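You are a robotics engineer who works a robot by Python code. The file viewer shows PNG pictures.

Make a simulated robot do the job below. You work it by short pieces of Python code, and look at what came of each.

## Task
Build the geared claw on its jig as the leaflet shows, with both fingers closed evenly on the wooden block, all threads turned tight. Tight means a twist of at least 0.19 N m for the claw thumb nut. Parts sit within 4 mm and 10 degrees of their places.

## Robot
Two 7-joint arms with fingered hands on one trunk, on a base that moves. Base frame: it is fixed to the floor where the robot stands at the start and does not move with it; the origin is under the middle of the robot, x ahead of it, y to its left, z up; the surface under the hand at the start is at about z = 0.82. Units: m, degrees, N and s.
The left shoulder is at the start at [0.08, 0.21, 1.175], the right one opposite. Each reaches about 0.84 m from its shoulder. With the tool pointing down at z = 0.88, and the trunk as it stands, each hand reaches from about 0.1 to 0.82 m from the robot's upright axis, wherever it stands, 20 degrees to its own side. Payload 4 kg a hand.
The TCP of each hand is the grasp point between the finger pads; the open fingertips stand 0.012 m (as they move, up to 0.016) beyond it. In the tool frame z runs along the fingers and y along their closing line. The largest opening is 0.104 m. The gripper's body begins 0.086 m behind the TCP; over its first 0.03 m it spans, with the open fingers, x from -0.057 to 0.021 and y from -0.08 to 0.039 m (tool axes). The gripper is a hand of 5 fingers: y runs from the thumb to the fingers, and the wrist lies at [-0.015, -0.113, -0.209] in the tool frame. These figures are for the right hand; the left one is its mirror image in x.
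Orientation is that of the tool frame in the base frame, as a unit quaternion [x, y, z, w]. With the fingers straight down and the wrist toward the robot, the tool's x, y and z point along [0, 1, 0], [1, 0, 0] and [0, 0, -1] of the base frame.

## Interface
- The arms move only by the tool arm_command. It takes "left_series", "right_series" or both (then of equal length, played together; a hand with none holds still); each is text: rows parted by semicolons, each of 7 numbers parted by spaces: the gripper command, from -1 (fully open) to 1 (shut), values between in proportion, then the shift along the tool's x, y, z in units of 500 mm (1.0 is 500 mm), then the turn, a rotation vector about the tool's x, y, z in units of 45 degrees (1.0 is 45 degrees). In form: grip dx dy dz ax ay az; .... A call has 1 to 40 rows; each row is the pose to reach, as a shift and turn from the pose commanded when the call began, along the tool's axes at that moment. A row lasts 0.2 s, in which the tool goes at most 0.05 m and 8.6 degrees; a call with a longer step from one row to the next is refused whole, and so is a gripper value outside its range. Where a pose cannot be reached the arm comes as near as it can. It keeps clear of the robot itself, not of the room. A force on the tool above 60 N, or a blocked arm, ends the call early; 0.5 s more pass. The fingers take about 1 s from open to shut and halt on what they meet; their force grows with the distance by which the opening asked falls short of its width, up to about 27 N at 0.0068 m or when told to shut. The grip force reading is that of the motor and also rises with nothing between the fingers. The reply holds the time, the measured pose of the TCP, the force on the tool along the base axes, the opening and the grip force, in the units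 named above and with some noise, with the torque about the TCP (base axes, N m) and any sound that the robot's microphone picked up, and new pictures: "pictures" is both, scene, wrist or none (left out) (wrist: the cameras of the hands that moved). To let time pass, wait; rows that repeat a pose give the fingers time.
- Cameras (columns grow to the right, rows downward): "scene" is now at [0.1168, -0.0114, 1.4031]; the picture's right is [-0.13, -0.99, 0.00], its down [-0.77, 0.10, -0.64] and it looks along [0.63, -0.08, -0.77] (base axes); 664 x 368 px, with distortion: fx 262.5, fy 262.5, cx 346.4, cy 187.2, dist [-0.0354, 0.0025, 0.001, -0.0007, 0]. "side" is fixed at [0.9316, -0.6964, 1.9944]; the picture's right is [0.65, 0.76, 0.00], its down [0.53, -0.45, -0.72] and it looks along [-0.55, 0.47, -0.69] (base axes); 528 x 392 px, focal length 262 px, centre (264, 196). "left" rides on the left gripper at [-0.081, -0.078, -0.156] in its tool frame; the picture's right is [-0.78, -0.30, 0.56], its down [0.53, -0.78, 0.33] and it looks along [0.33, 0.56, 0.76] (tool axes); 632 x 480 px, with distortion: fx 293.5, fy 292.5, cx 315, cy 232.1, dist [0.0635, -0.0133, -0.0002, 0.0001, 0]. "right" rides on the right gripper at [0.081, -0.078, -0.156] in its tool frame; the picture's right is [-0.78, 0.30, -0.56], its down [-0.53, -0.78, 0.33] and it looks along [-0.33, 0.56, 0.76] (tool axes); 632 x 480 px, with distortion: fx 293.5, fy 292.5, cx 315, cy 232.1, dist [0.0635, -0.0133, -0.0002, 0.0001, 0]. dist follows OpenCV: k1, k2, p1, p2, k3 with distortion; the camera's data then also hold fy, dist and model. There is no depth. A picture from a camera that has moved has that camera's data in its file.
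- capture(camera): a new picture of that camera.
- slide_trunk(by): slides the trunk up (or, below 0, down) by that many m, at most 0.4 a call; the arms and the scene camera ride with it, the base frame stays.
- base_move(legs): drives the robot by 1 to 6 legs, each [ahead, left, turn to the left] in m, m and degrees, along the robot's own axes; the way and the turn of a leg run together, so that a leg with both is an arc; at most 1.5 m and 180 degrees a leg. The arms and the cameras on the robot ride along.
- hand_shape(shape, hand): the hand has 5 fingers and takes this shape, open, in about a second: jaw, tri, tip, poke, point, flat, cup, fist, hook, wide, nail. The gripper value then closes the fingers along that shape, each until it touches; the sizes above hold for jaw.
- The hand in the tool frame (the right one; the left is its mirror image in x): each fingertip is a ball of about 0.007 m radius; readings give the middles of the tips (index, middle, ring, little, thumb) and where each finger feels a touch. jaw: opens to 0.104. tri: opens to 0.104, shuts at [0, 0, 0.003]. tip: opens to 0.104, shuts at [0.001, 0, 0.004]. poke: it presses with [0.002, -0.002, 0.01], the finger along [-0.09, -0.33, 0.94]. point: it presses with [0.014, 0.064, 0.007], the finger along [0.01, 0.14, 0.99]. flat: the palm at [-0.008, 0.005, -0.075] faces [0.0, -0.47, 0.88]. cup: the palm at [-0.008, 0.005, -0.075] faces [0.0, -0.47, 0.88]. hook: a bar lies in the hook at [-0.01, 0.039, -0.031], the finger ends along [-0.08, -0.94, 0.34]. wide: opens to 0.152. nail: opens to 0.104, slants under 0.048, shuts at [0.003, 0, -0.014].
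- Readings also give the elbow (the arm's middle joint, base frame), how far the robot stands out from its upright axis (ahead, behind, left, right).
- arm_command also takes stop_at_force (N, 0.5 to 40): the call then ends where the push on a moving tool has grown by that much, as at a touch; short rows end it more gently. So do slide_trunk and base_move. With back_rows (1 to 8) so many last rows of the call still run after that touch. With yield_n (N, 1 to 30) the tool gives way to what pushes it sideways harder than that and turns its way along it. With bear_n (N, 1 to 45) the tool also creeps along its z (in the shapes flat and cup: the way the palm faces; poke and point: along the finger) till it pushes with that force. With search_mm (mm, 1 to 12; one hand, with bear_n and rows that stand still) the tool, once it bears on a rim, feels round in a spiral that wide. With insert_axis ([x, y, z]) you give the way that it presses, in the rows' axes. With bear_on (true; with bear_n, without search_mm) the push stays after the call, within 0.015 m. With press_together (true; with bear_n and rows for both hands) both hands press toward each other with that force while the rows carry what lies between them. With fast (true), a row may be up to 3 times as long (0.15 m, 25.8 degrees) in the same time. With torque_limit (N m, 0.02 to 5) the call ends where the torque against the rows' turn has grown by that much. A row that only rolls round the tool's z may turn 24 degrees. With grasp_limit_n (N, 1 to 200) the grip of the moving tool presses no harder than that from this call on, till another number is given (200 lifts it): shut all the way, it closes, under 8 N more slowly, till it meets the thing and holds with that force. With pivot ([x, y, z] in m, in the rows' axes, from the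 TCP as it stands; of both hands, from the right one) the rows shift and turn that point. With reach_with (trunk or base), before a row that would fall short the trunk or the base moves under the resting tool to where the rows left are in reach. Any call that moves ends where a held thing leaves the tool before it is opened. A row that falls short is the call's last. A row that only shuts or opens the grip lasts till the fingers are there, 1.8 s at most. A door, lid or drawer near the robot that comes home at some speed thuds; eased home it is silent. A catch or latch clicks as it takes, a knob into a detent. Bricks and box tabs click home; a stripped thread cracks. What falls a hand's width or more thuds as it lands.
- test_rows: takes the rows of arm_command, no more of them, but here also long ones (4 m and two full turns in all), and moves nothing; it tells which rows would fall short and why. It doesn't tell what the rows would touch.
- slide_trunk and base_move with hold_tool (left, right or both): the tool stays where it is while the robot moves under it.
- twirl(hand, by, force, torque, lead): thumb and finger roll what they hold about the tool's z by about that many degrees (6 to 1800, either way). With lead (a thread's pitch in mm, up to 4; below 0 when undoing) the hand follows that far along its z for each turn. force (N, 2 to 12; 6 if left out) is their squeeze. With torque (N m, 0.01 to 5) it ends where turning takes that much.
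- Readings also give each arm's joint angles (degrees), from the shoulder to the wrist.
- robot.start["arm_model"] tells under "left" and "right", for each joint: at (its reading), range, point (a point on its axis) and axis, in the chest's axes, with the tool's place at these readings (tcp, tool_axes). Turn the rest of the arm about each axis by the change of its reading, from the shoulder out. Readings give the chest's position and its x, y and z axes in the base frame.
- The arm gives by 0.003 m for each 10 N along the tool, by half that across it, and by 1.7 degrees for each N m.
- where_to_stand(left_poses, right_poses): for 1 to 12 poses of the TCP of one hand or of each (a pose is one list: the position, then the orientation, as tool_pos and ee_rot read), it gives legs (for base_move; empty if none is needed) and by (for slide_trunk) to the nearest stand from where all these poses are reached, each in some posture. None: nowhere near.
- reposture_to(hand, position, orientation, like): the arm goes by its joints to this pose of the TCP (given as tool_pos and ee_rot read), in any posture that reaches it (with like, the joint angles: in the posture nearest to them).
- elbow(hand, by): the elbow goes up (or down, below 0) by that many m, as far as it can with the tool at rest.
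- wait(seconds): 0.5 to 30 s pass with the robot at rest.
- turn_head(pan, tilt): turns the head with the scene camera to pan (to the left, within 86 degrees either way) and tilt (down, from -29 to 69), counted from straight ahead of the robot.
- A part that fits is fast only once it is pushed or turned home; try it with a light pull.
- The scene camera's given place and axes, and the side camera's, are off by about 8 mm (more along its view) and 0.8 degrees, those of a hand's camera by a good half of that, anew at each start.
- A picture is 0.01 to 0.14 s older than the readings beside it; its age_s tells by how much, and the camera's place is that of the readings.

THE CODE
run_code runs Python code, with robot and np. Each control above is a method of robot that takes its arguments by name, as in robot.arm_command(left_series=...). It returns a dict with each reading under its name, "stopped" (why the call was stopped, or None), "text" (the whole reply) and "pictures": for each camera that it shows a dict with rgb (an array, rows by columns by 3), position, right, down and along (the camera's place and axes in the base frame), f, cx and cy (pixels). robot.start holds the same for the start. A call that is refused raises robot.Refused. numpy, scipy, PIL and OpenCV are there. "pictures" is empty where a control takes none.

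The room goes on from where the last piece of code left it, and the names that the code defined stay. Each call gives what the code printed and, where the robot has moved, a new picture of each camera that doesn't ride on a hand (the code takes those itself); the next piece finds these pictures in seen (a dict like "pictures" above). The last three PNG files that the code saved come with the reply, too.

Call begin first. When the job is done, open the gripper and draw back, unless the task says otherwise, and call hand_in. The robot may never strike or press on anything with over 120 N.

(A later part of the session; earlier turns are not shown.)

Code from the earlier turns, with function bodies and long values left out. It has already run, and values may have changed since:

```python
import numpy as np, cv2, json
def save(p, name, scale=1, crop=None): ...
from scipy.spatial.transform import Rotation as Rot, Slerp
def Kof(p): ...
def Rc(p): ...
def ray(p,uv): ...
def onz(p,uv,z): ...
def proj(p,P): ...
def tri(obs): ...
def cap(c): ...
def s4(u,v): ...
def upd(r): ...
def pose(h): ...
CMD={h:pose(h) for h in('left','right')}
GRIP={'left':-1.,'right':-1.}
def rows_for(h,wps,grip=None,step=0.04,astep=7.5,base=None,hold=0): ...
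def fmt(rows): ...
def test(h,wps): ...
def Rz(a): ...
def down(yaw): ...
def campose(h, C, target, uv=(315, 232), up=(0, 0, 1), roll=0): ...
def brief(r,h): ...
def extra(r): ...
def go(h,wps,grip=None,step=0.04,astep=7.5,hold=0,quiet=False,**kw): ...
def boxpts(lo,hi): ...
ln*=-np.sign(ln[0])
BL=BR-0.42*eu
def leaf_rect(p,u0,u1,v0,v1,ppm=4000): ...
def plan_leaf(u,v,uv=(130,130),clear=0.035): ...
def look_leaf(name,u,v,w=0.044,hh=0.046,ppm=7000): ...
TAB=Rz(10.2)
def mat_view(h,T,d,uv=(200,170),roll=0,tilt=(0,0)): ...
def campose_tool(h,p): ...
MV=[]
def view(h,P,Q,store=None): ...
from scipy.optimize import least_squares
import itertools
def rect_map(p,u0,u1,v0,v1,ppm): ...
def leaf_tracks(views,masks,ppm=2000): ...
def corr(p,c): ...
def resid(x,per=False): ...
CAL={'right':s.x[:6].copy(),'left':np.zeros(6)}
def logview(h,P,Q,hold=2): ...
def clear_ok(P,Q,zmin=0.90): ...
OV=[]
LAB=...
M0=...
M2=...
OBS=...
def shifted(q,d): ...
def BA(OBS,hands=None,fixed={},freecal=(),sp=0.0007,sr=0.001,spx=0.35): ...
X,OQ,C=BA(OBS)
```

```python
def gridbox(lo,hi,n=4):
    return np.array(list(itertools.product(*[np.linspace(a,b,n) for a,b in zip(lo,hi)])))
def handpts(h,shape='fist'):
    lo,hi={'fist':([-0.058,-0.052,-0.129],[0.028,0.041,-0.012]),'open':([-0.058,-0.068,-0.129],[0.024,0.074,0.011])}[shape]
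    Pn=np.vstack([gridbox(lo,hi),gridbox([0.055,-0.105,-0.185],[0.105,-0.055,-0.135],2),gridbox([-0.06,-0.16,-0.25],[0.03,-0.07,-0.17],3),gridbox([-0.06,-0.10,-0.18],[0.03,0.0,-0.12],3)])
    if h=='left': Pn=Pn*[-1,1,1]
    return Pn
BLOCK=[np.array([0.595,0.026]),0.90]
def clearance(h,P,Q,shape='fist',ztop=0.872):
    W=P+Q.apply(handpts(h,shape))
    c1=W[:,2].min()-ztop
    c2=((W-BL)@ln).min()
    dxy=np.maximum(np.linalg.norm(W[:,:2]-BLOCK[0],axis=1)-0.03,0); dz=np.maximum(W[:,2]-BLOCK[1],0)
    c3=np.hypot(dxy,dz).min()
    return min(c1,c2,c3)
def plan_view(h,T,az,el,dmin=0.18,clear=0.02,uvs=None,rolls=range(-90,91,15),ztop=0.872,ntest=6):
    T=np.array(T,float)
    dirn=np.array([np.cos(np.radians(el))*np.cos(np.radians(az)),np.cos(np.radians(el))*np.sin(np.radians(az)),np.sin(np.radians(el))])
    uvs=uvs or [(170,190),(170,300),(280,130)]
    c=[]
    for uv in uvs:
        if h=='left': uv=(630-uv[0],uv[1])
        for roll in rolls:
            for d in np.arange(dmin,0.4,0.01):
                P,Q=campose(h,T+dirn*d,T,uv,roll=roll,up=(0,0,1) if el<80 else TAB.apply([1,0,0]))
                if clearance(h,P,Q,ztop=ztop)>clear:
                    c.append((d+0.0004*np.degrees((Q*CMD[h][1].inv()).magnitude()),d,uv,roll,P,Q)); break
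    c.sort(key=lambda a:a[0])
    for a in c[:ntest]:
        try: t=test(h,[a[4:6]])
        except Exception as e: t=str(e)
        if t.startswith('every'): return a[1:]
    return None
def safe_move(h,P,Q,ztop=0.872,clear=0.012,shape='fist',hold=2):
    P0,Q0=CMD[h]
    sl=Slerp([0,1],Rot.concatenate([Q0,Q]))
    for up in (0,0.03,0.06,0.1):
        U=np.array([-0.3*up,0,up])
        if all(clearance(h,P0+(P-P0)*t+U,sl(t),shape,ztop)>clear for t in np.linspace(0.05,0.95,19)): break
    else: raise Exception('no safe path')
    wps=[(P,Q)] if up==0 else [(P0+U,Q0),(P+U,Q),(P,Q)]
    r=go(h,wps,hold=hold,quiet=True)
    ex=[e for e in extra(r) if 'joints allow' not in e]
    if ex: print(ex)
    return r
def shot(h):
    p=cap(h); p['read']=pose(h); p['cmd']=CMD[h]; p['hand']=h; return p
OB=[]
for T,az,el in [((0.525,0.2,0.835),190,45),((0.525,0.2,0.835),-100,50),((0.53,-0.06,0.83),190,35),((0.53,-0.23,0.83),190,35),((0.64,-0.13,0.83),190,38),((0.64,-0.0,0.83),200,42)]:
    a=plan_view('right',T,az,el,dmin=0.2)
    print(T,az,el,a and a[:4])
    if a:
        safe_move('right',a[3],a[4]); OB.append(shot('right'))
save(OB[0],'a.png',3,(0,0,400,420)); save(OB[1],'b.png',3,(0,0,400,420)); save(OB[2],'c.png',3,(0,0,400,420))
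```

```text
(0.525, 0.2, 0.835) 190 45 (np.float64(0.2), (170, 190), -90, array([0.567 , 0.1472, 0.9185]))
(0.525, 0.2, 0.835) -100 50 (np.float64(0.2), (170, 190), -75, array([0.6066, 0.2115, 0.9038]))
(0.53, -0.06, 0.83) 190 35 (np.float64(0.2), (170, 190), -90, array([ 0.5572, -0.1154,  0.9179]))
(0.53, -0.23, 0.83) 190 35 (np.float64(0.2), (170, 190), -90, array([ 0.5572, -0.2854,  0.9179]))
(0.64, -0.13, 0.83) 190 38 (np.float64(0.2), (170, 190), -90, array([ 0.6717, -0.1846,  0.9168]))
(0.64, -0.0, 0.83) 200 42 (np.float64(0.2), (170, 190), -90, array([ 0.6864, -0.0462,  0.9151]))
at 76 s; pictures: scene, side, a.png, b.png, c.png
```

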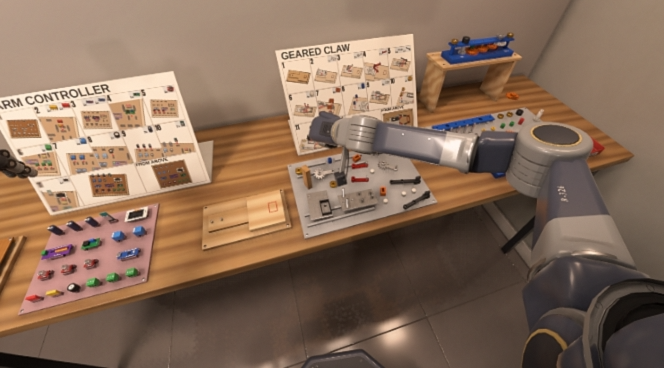

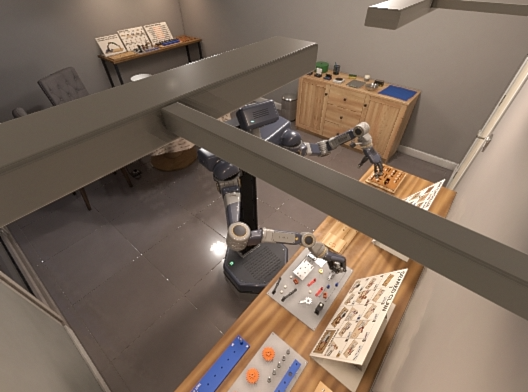

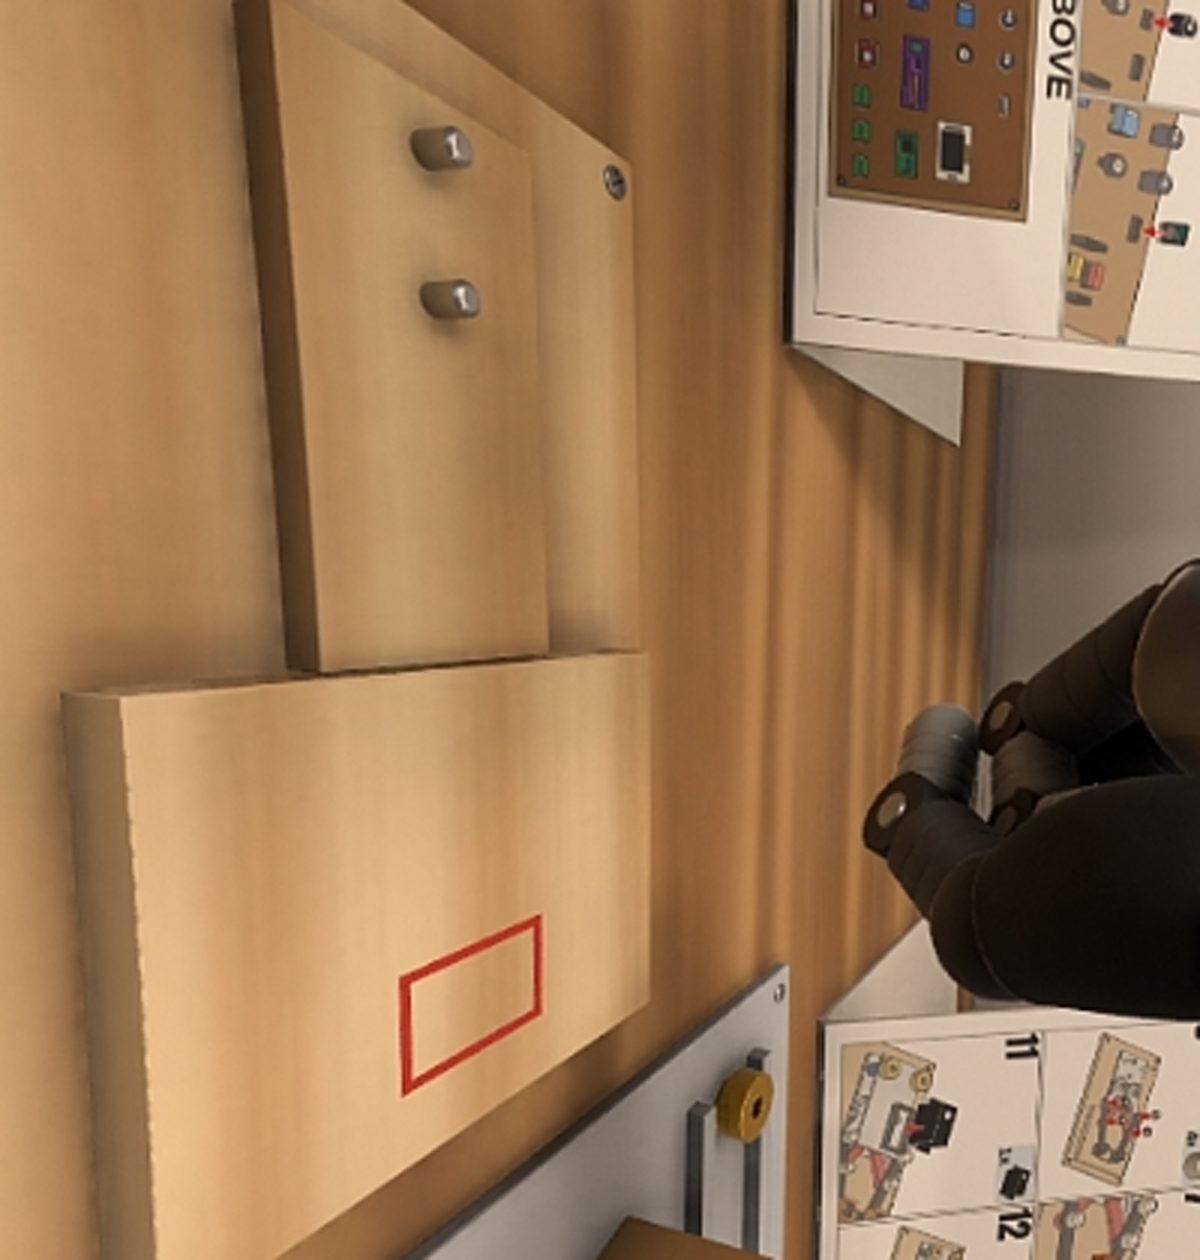

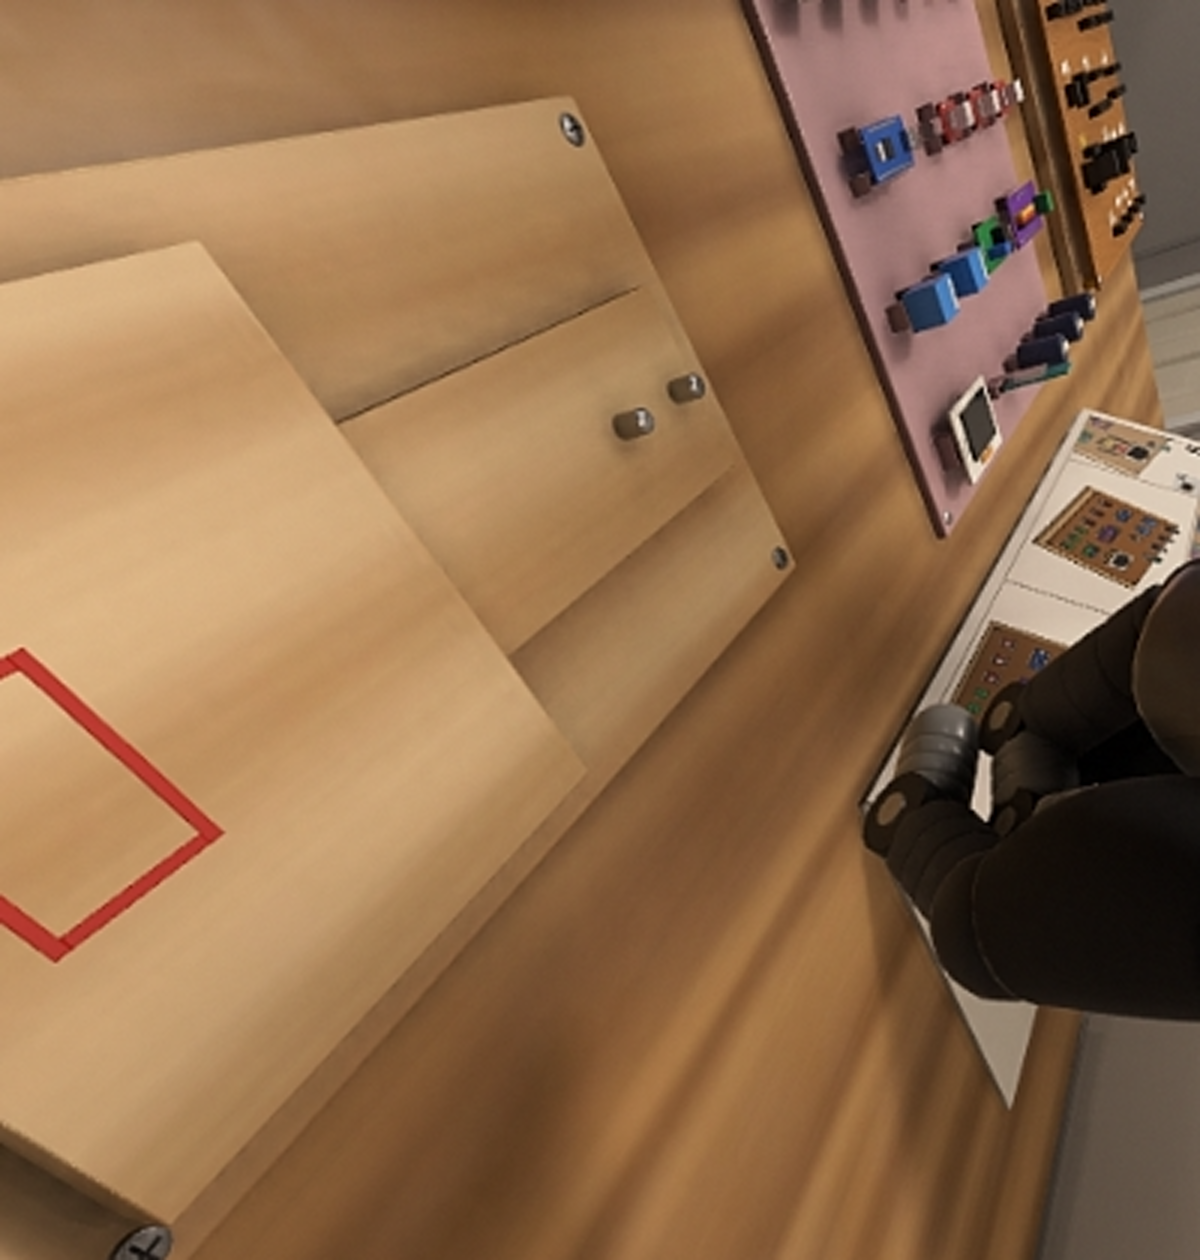

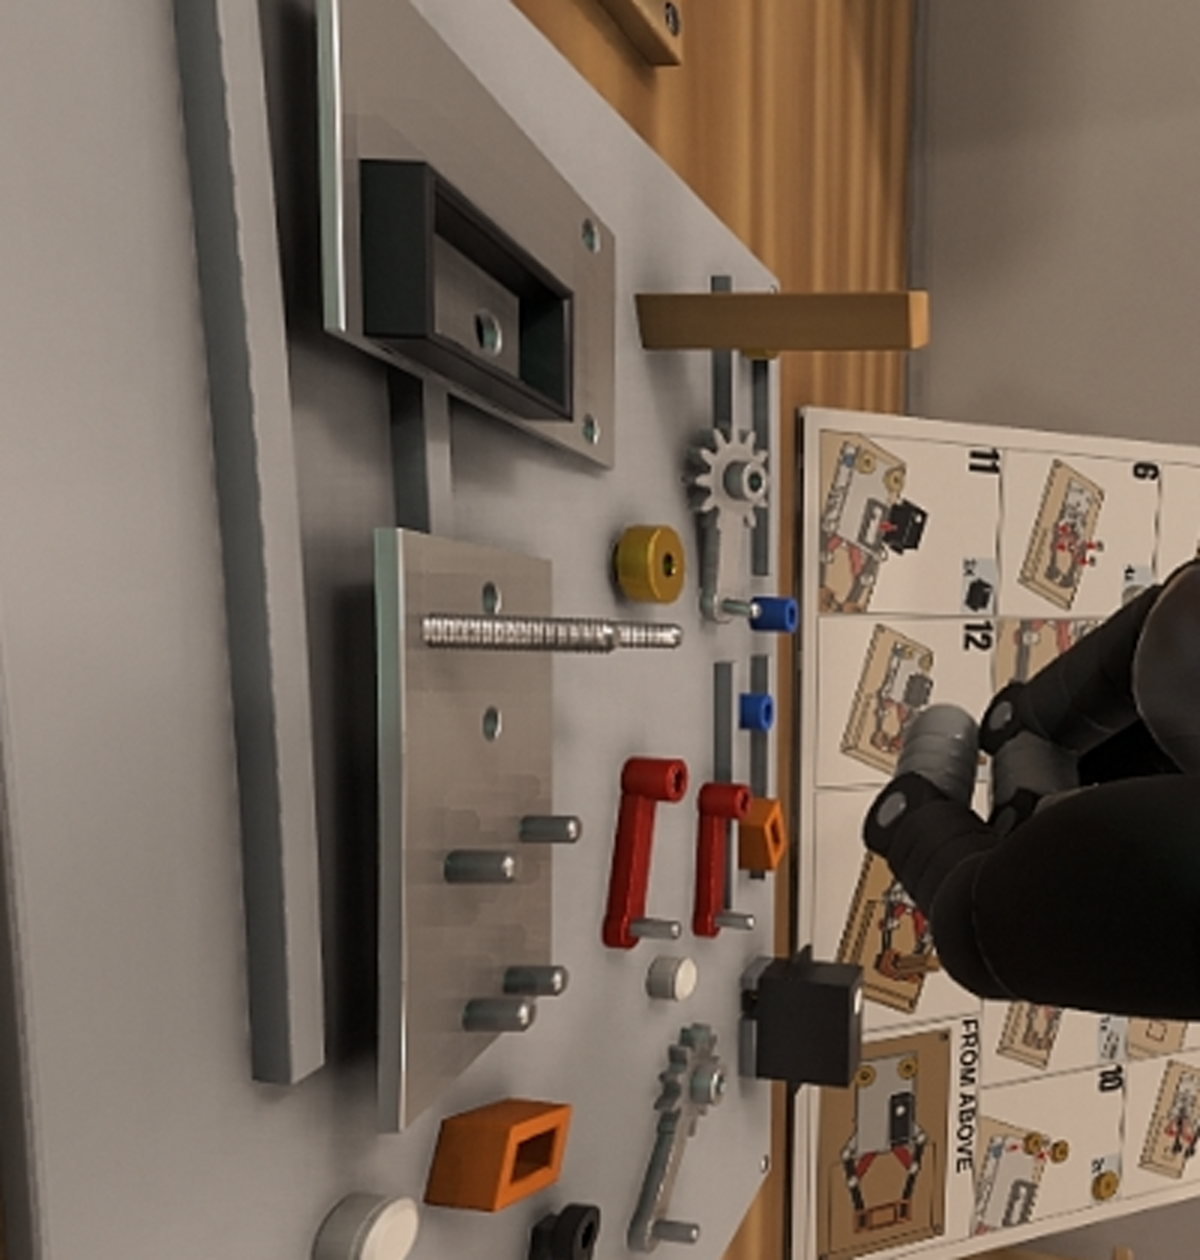

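```python
save(OB[3],'a.png',3,(0,0,400,420)); save(OB[4],'b.png',3,(0,0,400,420)); save(OB[5],'c.png',3,(0,0,400,420))
```

```text
at 76 s; pictures: a.png, b.png, c.png
```

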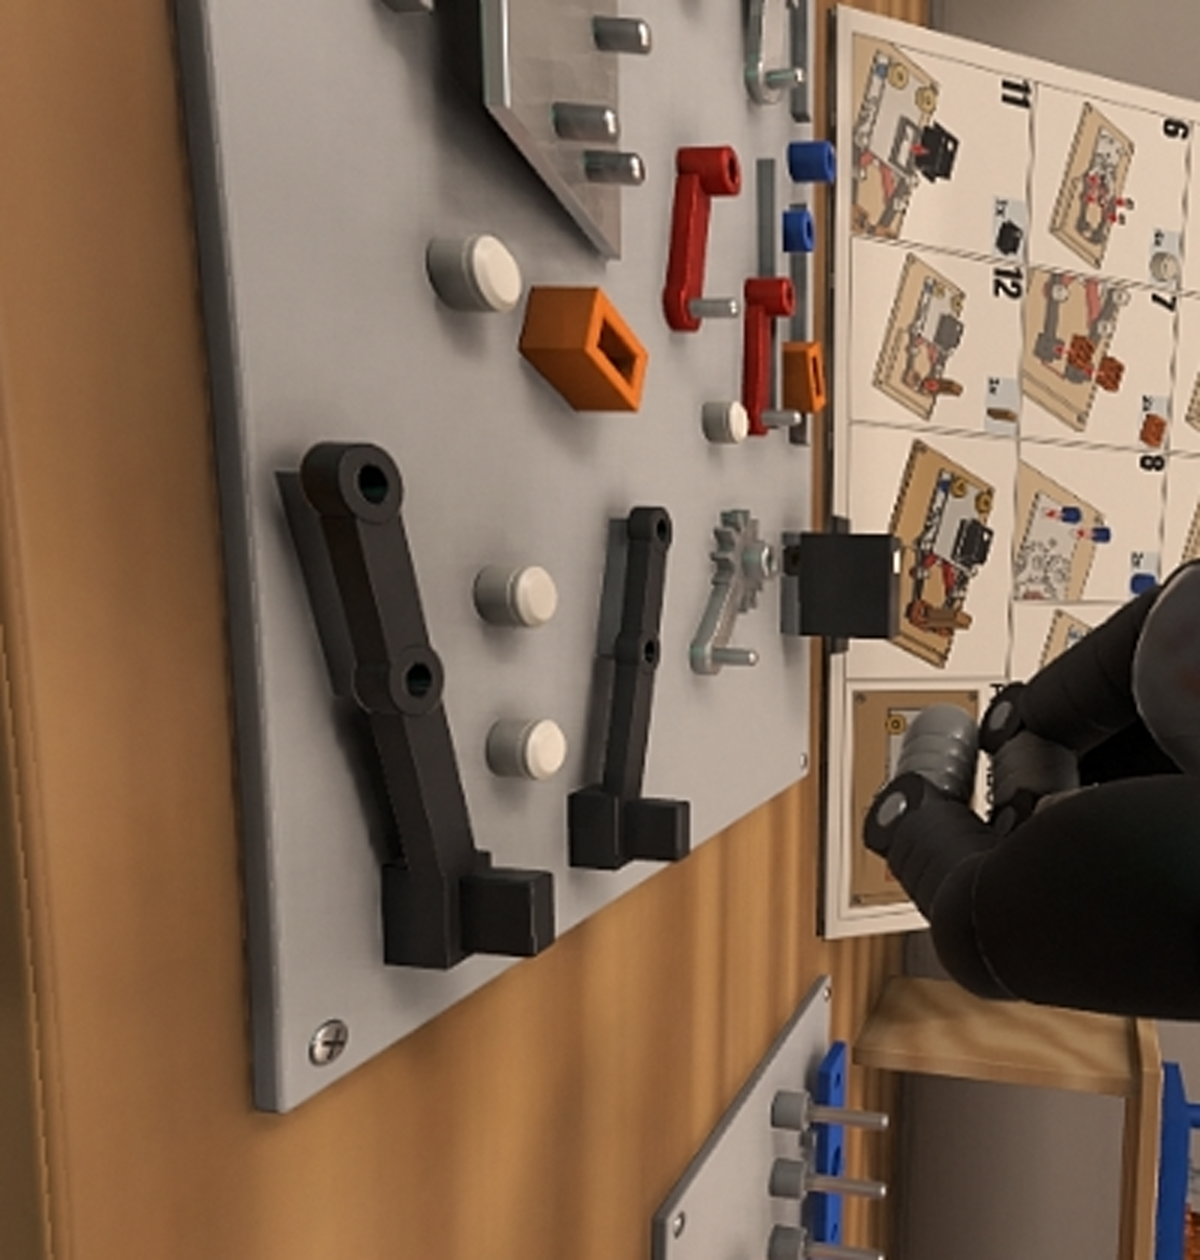

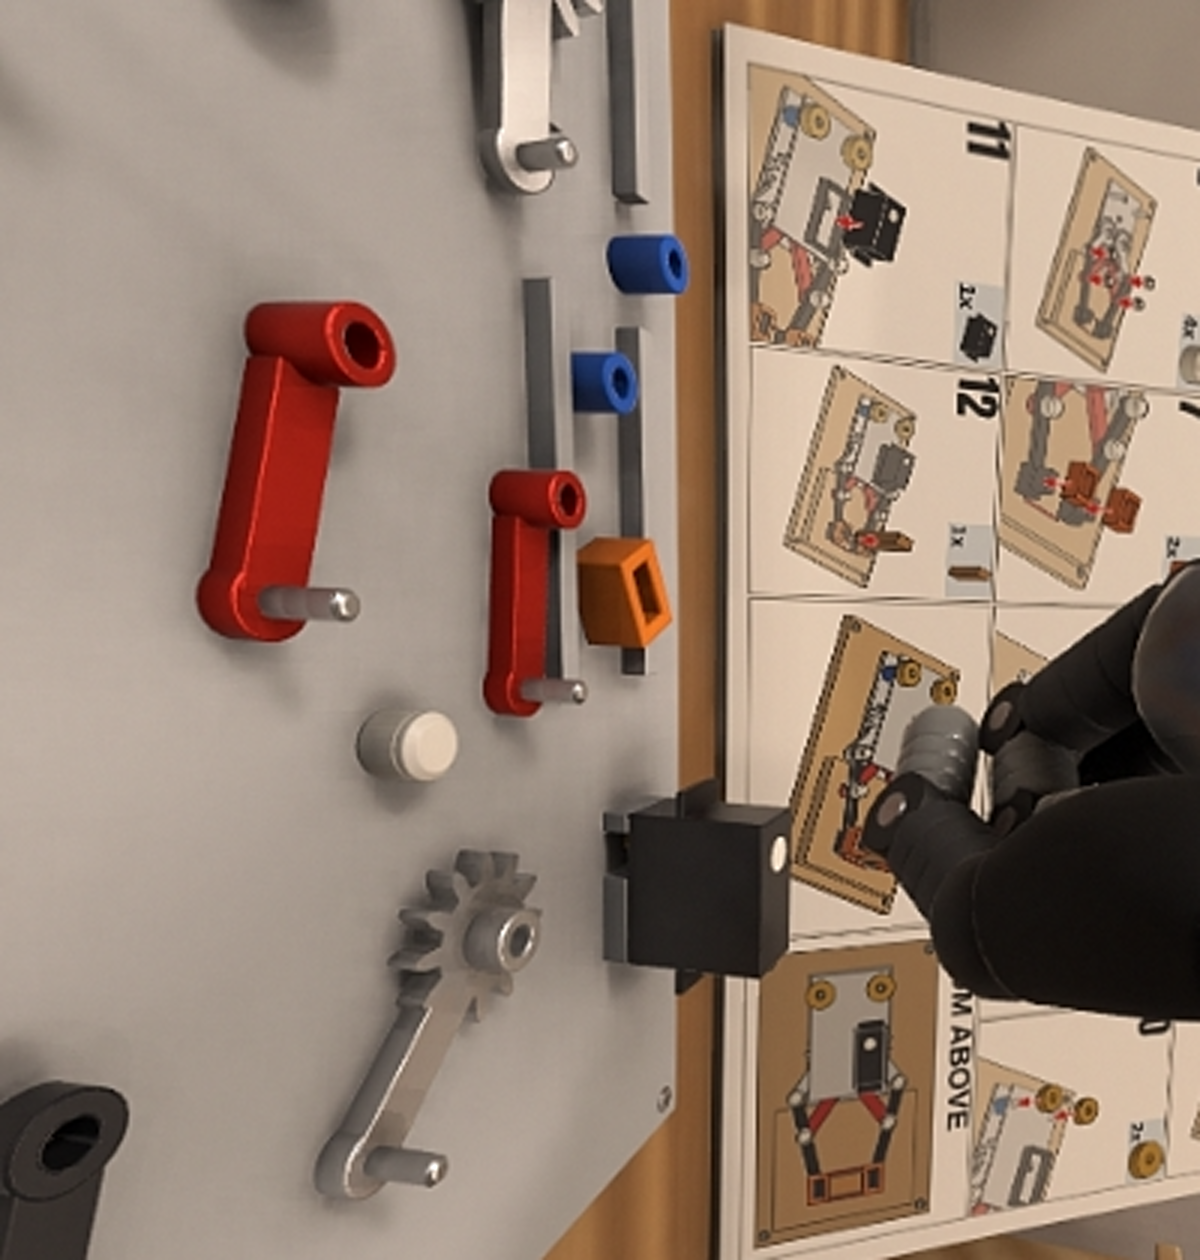

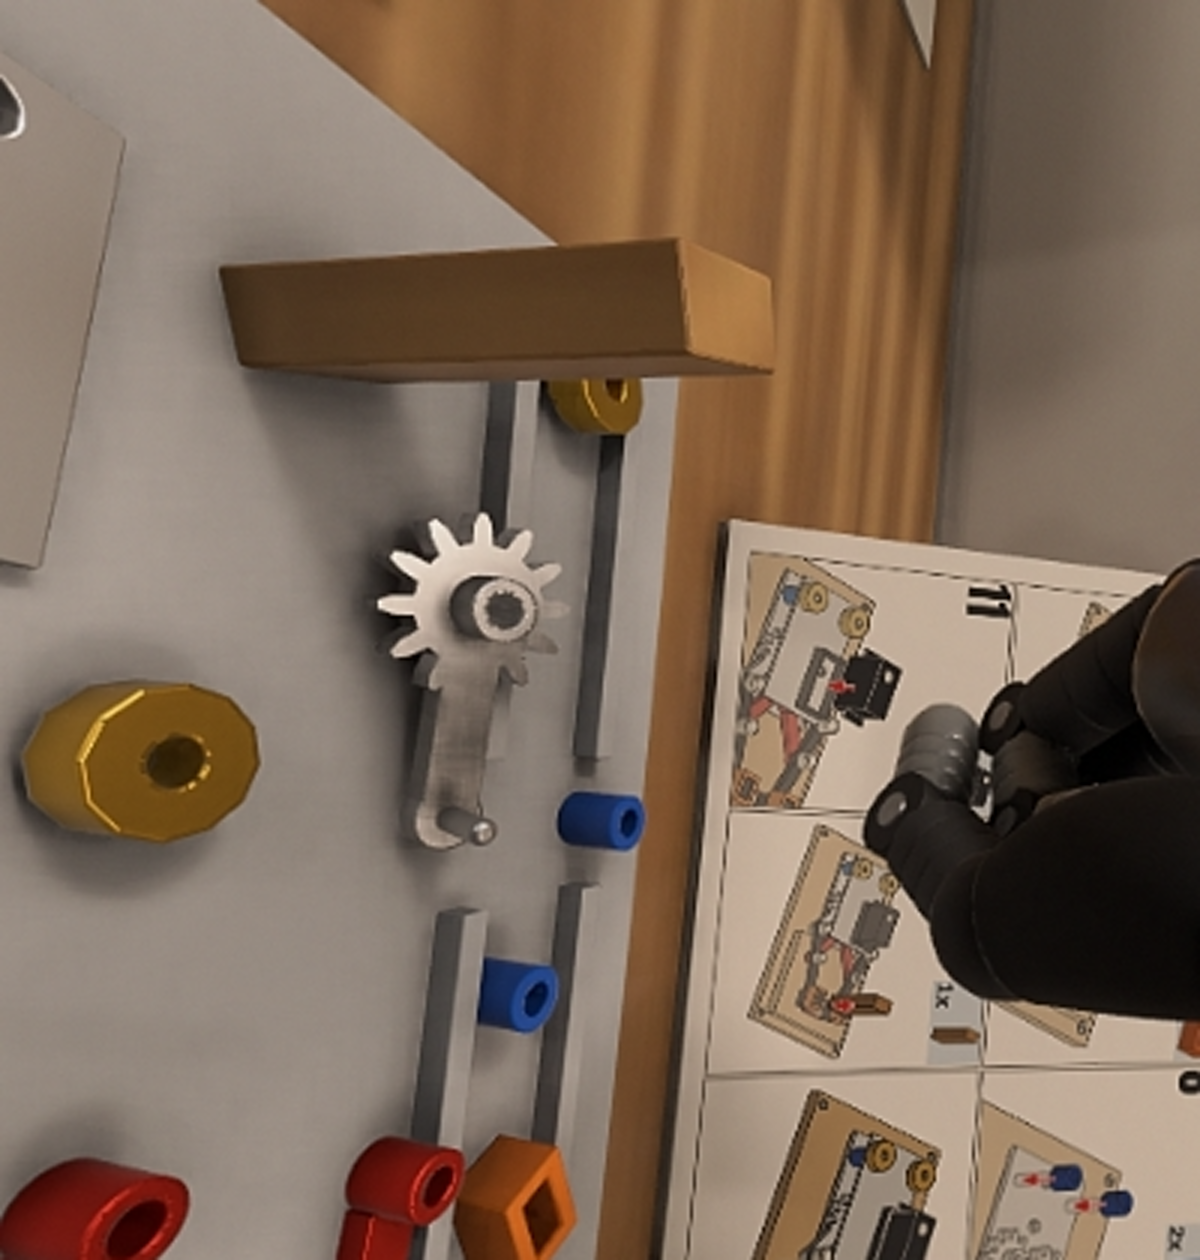

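```python
LB=[dict(jp0=(460,147),jp1=(467,299),jFL=(616,182),pl3=(122,697),pl0=(649,653),pl1=(650,1002),rr3=(400,977),rr0=(541,913),rr1=(542,1014),rr2=(402,1097),mFL=(780,992),nut2=(760,1106),pe0=(528,153),pe1=(549,655),pe2=(320,671)),
dict(jNL=(571,129),jFL=(780,559),jFR=(140,1247),pl3=(196,240),pl0=(586,770),jp0=(697,385),jp1=(645,421),rr3=(22,647),rr0=(225,832),rr1=(58,962),pe3=(638,287),pe0=(733,465)),
dict(tp2=(345,329),tp1=(613,466),tp0=(614,237),tph0=(592,235),tph1=(592,429),tph2=(489,333),bp3=(400,528),bp2=(404,1131),bp0=(551,561),bph0=(491,598),bph1=(492,722),post1=(609,637),post0=(678,635),gp1=(510,866),gp0=(574,828),lp1=(528,1015),lp0=(561,981),nut1=(668,564),g1h=(752,481),l1h=(677,779),l1p=(676,929),l2h=(742,801),l2p=(750,921),capA=(686,977),g2h=(717,1084),g2p=(695,1233),sv_dot=(858,1001),sp1=(791,615),sp2=(767,713),mFR=(764,1163),jFR=(672,19),pA3=(512,1126),pA0=(572,1102),pA1=(560,1181),pA2=(496,1211),bk3=(910,291),bk2=(910,349),bk0=(928,290),bk1=(929,346),cr3=(432,162),cr2=(433,335),cr0=(573,290),cr1=(573,421),rA2=(291,1082),rA1=(324,1065)),
dict(mNR=(328,1041),mFR=(804,762),f2a=(371,483),f2b=(418,679),f1a=(661,527),f1b=(651,651),capB=(496,271),capC=(536,593),capD=(545,749),capA=(736,422),pA3=(598,288),pA0=(648,356),pA1=(641,410),pA2=(583,346),bp2=(503,108),bp1=(618,258),gp0=(645,35),lp1=(612,121),lp0=(638,168),l1h=(731,171),l1p=(735,308),l2h=(788,297),l2p=(797,418),g2h=(769,559),g2p=(754,657),g1p=(799,77),sp1=(829,162),sp2=(809,230),sv_dot=(897,562),f2t3=(531,880),f2t0=(552,871),f2t1=(553,944),f2t2=(535,957),f1t3=(679,801),f1t0=(689,801),f1t1=(689,853),f1t2=(676,863)),
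dict(l1h=(363,343),l1p=(346,605),l2h=(568,499),l2p=(581,691),g1p=(568,153),g2h=(519,937),g2p=(436,1168),capA=(431,745),sp1=(675,264),sp2=(620,383),sv_dot=(780,853),mFR=(664,1098),f1a=(71,1142),pB3=(620,569),pB0=(652,540),pB1=(672,621),pB2=(643,647),sv_d=(759,821),sv_c=(758,978),sv_a=(790,806),sv_b=(790,950)),
dict(nut1=(176,762),g1h=(506,609),g1p=(486,831),sp1=(630,821),sp2=(539,995),l2h=(439,1183),l1h=(140,1218),tp0=(125,141),tp1=(40,568),bk3=(679,237),bk2=(690,351),bk1=(774,373),bk0=(770,278),nut2=(616,385))]
def L3(d): return {k:(np.array(v)+0.5)/3-0.5 for k,v in d.items()}
OBS[1][1].update(L3(dict(f1t0=(677,664),f1t1=(722,687),f1t2=(708,712),f1t3=(662,690),f2t0=(544,880),f2t1=(599,897),f2t2=(587,922),f2t3=(532,905))))
OBS[7][1].update(L3(dict(pe0=(358,477),pe3=(224,671),pe1=(760,696),pe2=(664,860))))
OBS[5][1].update(L3(dict(cr0=(506,607),cr1=(612,671),cr2=(487,838),cr3=(368,787),rA0=(110,722),rA3=(89,750),rB0=(210,583),rB3=(190,609))))
OBS[6][1].update(L3(dict(rA0=(740,1068),rA3=(729,1092),rB0=(795,964),rB3=(785,986))))
OBS[2][1].update(L3(dict(rA1=(496,817),rA2=(484,836))))
OBS+= [(OB[i],L3(d)) for i,d in enumerate(LB)]
X,OQ,C=BA(OBS,freecal=('right',))
print(CAL['right'][:3]*1000,np.degrees(CAL['right'][3:]),C['right'][:3]*1000,np.degrees(C['right'][3:]))
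for k,v in X.items(): print(k,np.round(v*1000,1))
```

```text
0 [ 0.1 -0.3 -0.3] [-0.04  0.   -0.04] med 0.22 {}
1 [0.4 0.1 0.8] [ 0.01  0.   -0.01] med 0.45 {'pA0': 1.0, 'capB': 2.9, 'f2t3': 1.2}
2 [ 0.1  0.  -0.6] [0.03 0.01 0.06] med 0.35 {'pA0': 2.9}
3 [ 0.3 -0.1 -0.3] [ 0.02 -0.01 -0.02] med 0.35 {}
4 [-0.1  0.3 -0.6] [-0.   -0.01 -0.02] med 0.34 {'bk1': 1.1, 'bk2': 1.5}
5 [-0.3  0.7 -0.5] [-0.03  0.01 -0.03] med 0.28 {}
6 [ 0.3 -0.4 -0.4] [0.   0.   0.02] med 0.23 {'rA0': 1.1}
7 [-0.4  0.2  1.5] [ 0.02  0.   -0.05] med 0.3 {}
8 [ 0.4 -0.5  0.3] [ 0.   -0.02  0.01] med 0.34 {'mNR': 1.1}
9 [-0.4  0.2  0.4] [0.   0.01 0.06] med 0.39 {'g1h': 1.3}
10 [ 0.6 -0.2  0.7] [-0.01  0.   -0.03] med 0.28 {}
11 [-0.3 -0.  -0.3] [-0.02 -0.02  0.02] med 0.28 {}
12 [-0.   0.8 -0.1] [-0.04 -0.12  0.04] med 0.26 {'tp1': 1.2, 'pA1': 1.6}
13 [ 0.3 -0.1  0.9] [ 0.05 -0.01  0.03] med 0.39 {'f2a': 1.1, 'pA2': 1.8, 'bp2': 1.2, 'f2t3': 1.1, 'f1t3': 2.1}
14 [-1.   0.1 -0.2] [-0.04  0.02 -0.  ] med 0.27 {'pB3': 1.6, 'sv_d': 2.6}
15 [-0.1 -0.9 -0.4] [ 0.05  0.05 -0.04] med 0.23 {'l1h': 1.1}
[-0.103  -3.7928 -2.4889] [ 0.2349  0.2545 -0.0245] [ 0.3785 -3.2346 -4.581 ] [ 0.205   0.2346 -0.107 ]
bk0 [601.7  37.7 901.4]
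bk1 [608.2  26.3 900.9]
bk2 [586.8  15.3 900.9]
bk3 [580.7  27.2 900.8]
bp0 [547.1 -51.3 830. ]
bp1 [ 558.8 -148.1  830.5]
bp2 [ 501.4 -155.   843. ]
bp3 [489.7 -57.9 842. ]
bph0 [519.5 -64.2 836.5]
bph1 [522.4 -88.  836.6]
capA [ 623.  -162.7  835.4]
capB [ 511.4 -177.6  835.1]
capC [ 529.2 -233.1  835.4]
capD [ 536.3 -264.2  835.3]
cr0 [527.1  -0.3 843.9]
cr1 [529.8 -25.8 844. ]
cr2 [485.4 -29.2 848.7]
cr3 [482.3  -4.8 849.4]
f1a [ 572.4 -209.1  838.6]
f1b [ 570.8 -239.8  839.1]
f1t0 [ 570.4 -276.3  851.9]
f1t1 [ 572.7 -288.5  851.8]
f1t2 [ 566.  -289.9  851.7]
f1t3 [ 563.6 -277.2  852.7]
f2a [ 483.9 -224.   838.4]
f2b [ 495.9 -252.7  838.7]
f2t0 [ 514.7 -285.4  852.6]
f2t1 [ 517.5 -298.4  852.2]
f2t2 [ 511.8 -299.6  852.7]
f2t3 [ 509.  -286.5  852.5]
g1h [626.6  -8.4 844.2]
g1p [632.9 -48.3 845.4]
g2h [ 645.9 -201.5  839.9]
g2p [ 624.7 -235.7  844.4]
gp0 [ 541.8 -109.7  843.8]
gp1 [ 512.7 -113.3  849.6]
jFL [551.3 300.8 830.2]
jFR [585.2 103.7 829.8]
jNL [436.8 281.2 830.1]
jNR [470.2  83.8 830.1]
jp0 [497.5 271.2 845.4]
jp1 [501.7 247.7 845. ]
l1h [ 597.5 -101.5  840. ]
l1p [ 594.3 -141.7  844.5]
l2h [ 648.1 -110.8  840. ]
l2p [ 651.2 -150.8  844.6]
lp0 [ 538.4 -140.4  846. ]
lp1 [ 522.7 -142.2  849.2]
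mFL [680.5  78.5 825.6]
mFR [ 740.4 -270.7  826.3]
mNL [439.1  36.5 825.4]
mNR [ 499.5 -312.1  826.7]
nut1 [585.9 -43.6 838. ]
nut2 [649.4  51.8 838.4]
pA0 [ 556.  -172.2  840.9]
pA1 [ 552.7 -186.4  841.9]
pA2 [ 531.2 -182.7  841.1]
pA3 [ 534.  -168.   841.2]
pB0 [ 679.2 -112.   841.7]
pB1 [ 692.4 -129.8  841.1]
pB2 [ 680.  -138.4  841. ]
pB3 [ 667.1 -120.5  841.2]
pe0 [519.2 284.9 837.3]
pe1 [536.2 188.7 837.6]
pe2 [488.5 180.7 837.8]
pe3 [472.2 277.1 834.8]
pl0 [563.4 192.5 841.6]
pl1 [578.9 104.8 841.7]
pl3 [461.4 175.  841.7]
post0 [547.6 -66.6 860.9]
post1 [504.8 -71.8 869.1]
rA0 [465.5  35.6 833.7]
rA1 [ 495.6 -143.3  833.1]
rA2 [ 490.5 -144.1  832.5]
rA3 [459.5  34.5 834.5]
rB0 [496.5  41.  831.9]
rB3 [490.5  40.  833.2]
rr0 [537.4 134.1 842.1]
rr1 [541.3 112.4 842.2]
rr2 [509.5 106.9 842. ]
rr3 [505.8 128.5 842.1]
sp1 [681.4 -42.7 840.8]
sp2 [662.4 -80.  840.9]
sv_a [ 712.  -177.4  869.5]
sv_b [ 718.8 -216.6  870.3]
sv_c [ 699.  -219.8  869.7]
sv_d [ 691.8 -181.3  869.5]
sv_dot [ 703.6 -188.6  870.9]
tp0 [565.8  33.5 829.1]
tp1 [571.1 -22.8 829.4]
tp2 [480.  -31.2 839.3]
tp3 [474.6  25.  839.2]
tph0 [553.   26.3 831.1]
tph1 [557.  -17.6 831.5]
tph2 [514.8 -14.5 835.7]
at 76 s; pictures: none, as the robot has not moved
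```

```python
CAL['right']=C['right'].copy(); MAP={k:v.copy() for k,v in X.items()}
safe_move('right',np.array([0.55,-0.17,0.98]),down(10))
def grip(h,g,n=1,quiet=True,**kw):
    r=upd(robot.arm_command(**{h+'_series':'; '.join(['%.5f 0 0 0 0 0 0'%g]*n)},**kw)); GRIP[h]=g
    if not quiet: print(brief(r,h),extra(r))
    return r
def shape(h,s):
    r=upd(robot.hand_shape(shape=s,hand=h)); GRIP[h]=-1.; return r
def gval(w): return 1-2*w/0.104
TIPS={}; ims=[]
for sh in ('tip','nail','tri','jaw'):
    shape('right',sh); row=[]
    for w in (0.07,0.045,0.03,0.02,0.01):
        r=grip('right',gval(w),2); TIPS[sh,w]=np.array(r['right_fingertips'])
        print(sh,w,r['right_opening'],np.round(TIPS[sh,w]*1000,1).tolist())
        if w in(0.045,0.01): row.append(cap('right')['rgb'][130:400,180:480])
    ims.append(np.vstack(row))
save(np.hstack(ims),'a.png',1)
print(r['text'])
```

```text
tip 0.07 0.0686 [[0.7, 42.1, 4.1], [-8.0, -3.8, -46.7], [-24.3, -6.5, -54.7], [-37.1, -7.8, -61.4], [-0.1, -43.1, 3.1]]
tip 0.045 0.0456 [[-0.4, 28.7, 4.2], [-8.0, -3.8, -46.7], [-24.3, -6.5, -54.7], [-35.9, -9.2, -62.1], [-0.3, -31.1, 3.1]]
tip 0.03 0.0285 [[0.4, 21.8, 4.4], [-8.0, -3.8, -46.7], [-24.3, -6.5, -54.7], [-36.3, -8.2, -61.8], [-0.2, -22.5, 3.0]]
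tip 0.02 0.0182 [[0.8, 17.1, 3.6], [-8.8, -2.4, -47.3], [-24.8, -7.8, -56.2], [-36.3, -8.2, -61.8], [0.4, -18.3, 3.1]]
tip 0.01 0.0087 [[1.1, 11.3, 3.9], [-8.7, -3.8, -48.2], [-24.8, -7.8, -56.2], [-36.3, -8.2, -61.8], [0.2, -11.6, 3.5]]
nail 0.07 0.0708 [[-0.3, 41.9, 2.7], [-8.7, -3.8, -48.2], [-24.8, -7.8, -56.2], [-36.3, -8.2, -61.8], [-2.5, -43.7, 1.9]]
nail 0.045 0.0436 [[0.8, 29.0, -13.8], [-8.7, -3.8, -48.2], [-24.8, -7.8, -56.2], [-36.3, -8.2, -61.8], [0.6, -30.9, -13.8]]
nail 0.03 0.0296 [[1.9, 22.7, -13.8], [-8.7, -3.8, -48.2], [-24.8, -7.8, -56.2], [-36.3, -8.2, -61.8], [2.3, -23.6, -14.4]]
nail 0.02 0.0201 [[2.3, 18.6, -13.9], [-7.5, -3.2, -46.9], [-25.4, -6.5, -54.8], [-35.6, -8.3, -61.4], [2.4, -18.5, -14.9]]
nail 0.01 0.0109 [[3.1, 12.0, -14.8], [-9.4, -2.9, -46.3], [-25.5, -7.4, -55.6], [-35.2, -8.3, -61.3], [2.0, -14.2, -15.0]]
tri 0.07 0.0712 [[7.4, 43.1, 3.9], [-9.2, 43.4, 4.1], [-25.5, -7.4, -55.6], [-35.2, -8.3, -61.3], [-0.5, -43.4, 3.0]]
tri 0.045 0.0418 [[7.1, 29.2, 4.1], [-8.8, 28.6, 4.2], [-25.2, -6.5, -54.9], [-37.1, -7.8, -62.3], [0.1, -29.0, 2.7]]
tri 0.03 0.0288 [[7.8, 22.1, 3.9], [-8.8, 21.8, 3.5], [-25.2, -6.5, -54.9], [-37.1, -7.8, -62.3], [-0.5, -23.1, 2.6]]
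tri 0.02 0.0194 [[8.8, 17.1, 4.2], [-9.3, 16.6, 3.7], [-25.2, -6.9, -56.2], [-36.2, -8.0, -61.7], [-0.2, -18.5, 3.7]]
tri 0.01 0.01 [[9.1, 11.6, 3.7], [-9.2, 12.5, 4.3], [-25.2, -6.9, -56.2], [-36.9, -8.0, -61.8], [0.0, -11.6, 3.2]]
jaw 0.07 0.0697 [[6.4, 42.0, 4.0], [-11.0, 42.6, 4.5], [-26.4, 43.5, 0.9], [-41.3, 39.4, -11.4], [-0.1, -42.1, 2.9]]
jaw 0.045 0.0452 [[6.4, 28.6, 3.8], [-9.4, 29.7, 3.7], [-27.4, 30.2, 1.3], [-43.9, 32.8, -12.6], [-0.4, -30.5, 2.8]]
jaw 0.03 0.0311 [[5.9, 21.8, 3.4], [-11.1, 21.9, 4.0], [-27.0, 22.9, 0.6], [-43.0, 24.7, -11.6], [-0.6, -21.5, 1.8]]
jaw 0.02 0.0194 [[6.0, 17.0, 4.1], [-10.9, 16.7, 3.6], [-27.2, 18.4, 1.4], [-44.0, 20.1, -10.9], [0.2, -18.4, 2.6]]
jaw 0.01 0.0093 [[5.8, 11.2, 3.1], [-10.3, 11.9, 2.9], [-27.0, 13.2, 1.4], [-41.8, 15.0, -11.9], [-0.3, -9.9, 1.5]]
clock: 106.8
left_tool_pos: [0.4204, 0.4978, 1.078]
left_ee_rot: [0.707, 0.707, -0.001, -0.001]
left_force: [-0.3, -0.1, -0.4]
left_mean force: [-0.01, -0.02, -0.05]
left_ft_torque: [-0.02, -0.01, 0.05]
left_opening: 0.1036
left_grasp_force: 0.1
left_shape: jaw
left_fingertips: [[-0.0054, 0.0582, 0.0032], [0.0115, 0.0588, 0.0039], [0.0278, 0.0592, 0.0008], [0.0429, 0.0562, -0.0191], [0.0002, -0.0594, 0.0023]]
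left_joint angles: [84.1, 73.1, -43.4, 90.8, 73.0, -97.8, -7.3]
left_elbow: [0.0943, 0.4914, 1.0733]
right_tool_pos: [0.5522, -0.1694, 0.9816]
right_ee_rot: [0.642, 0.767, -0.001, -0.001]
right_force: [-0.5, 1.1, 0.6]
right_mean force: [-0.25, -0.14, -0.02]
right_ft_torque: [0.01, 0.01, -0.04]
right_opening: 0.0093
right_grasp_force: 0.1
right_shape: jaw
right_fingertips: [[0.0058, 0.0112, 0.0031], [-0.0103, 0.0119, 0.0029], [-0.027, 0.0132, 0.0014], [-0.0418, 0.015, -0.0119], [-0.0003, -0.0099, 0.0015]]
right_joint angles: [47.9, 83.7, -80.7, 98.6, 61.3, -71.4, 41.5]
right_elbow: [0.2657, -0.4444, 1.1389]
right joints allow a turn about the tool's z of: [160.0, -130.0]
trunk travel left (down, up): [-0.55, 0.29]
robot x, y, heading: [-0.0007, -0.0016, 0.2]
stands out: [0.606, 0.27, 0.56, 0.515]
chest position: [0.0026, 0.0007, 1.1755]
chest axes: [[1.0, 0.0, -0.0023], [0.0, 1.0, -0.0007], [0.0023, 0.0007, 1.0]]
head pan, tilt: [-7.5, 50.4]
at 107 s; pictures: scene, side, a.png
```

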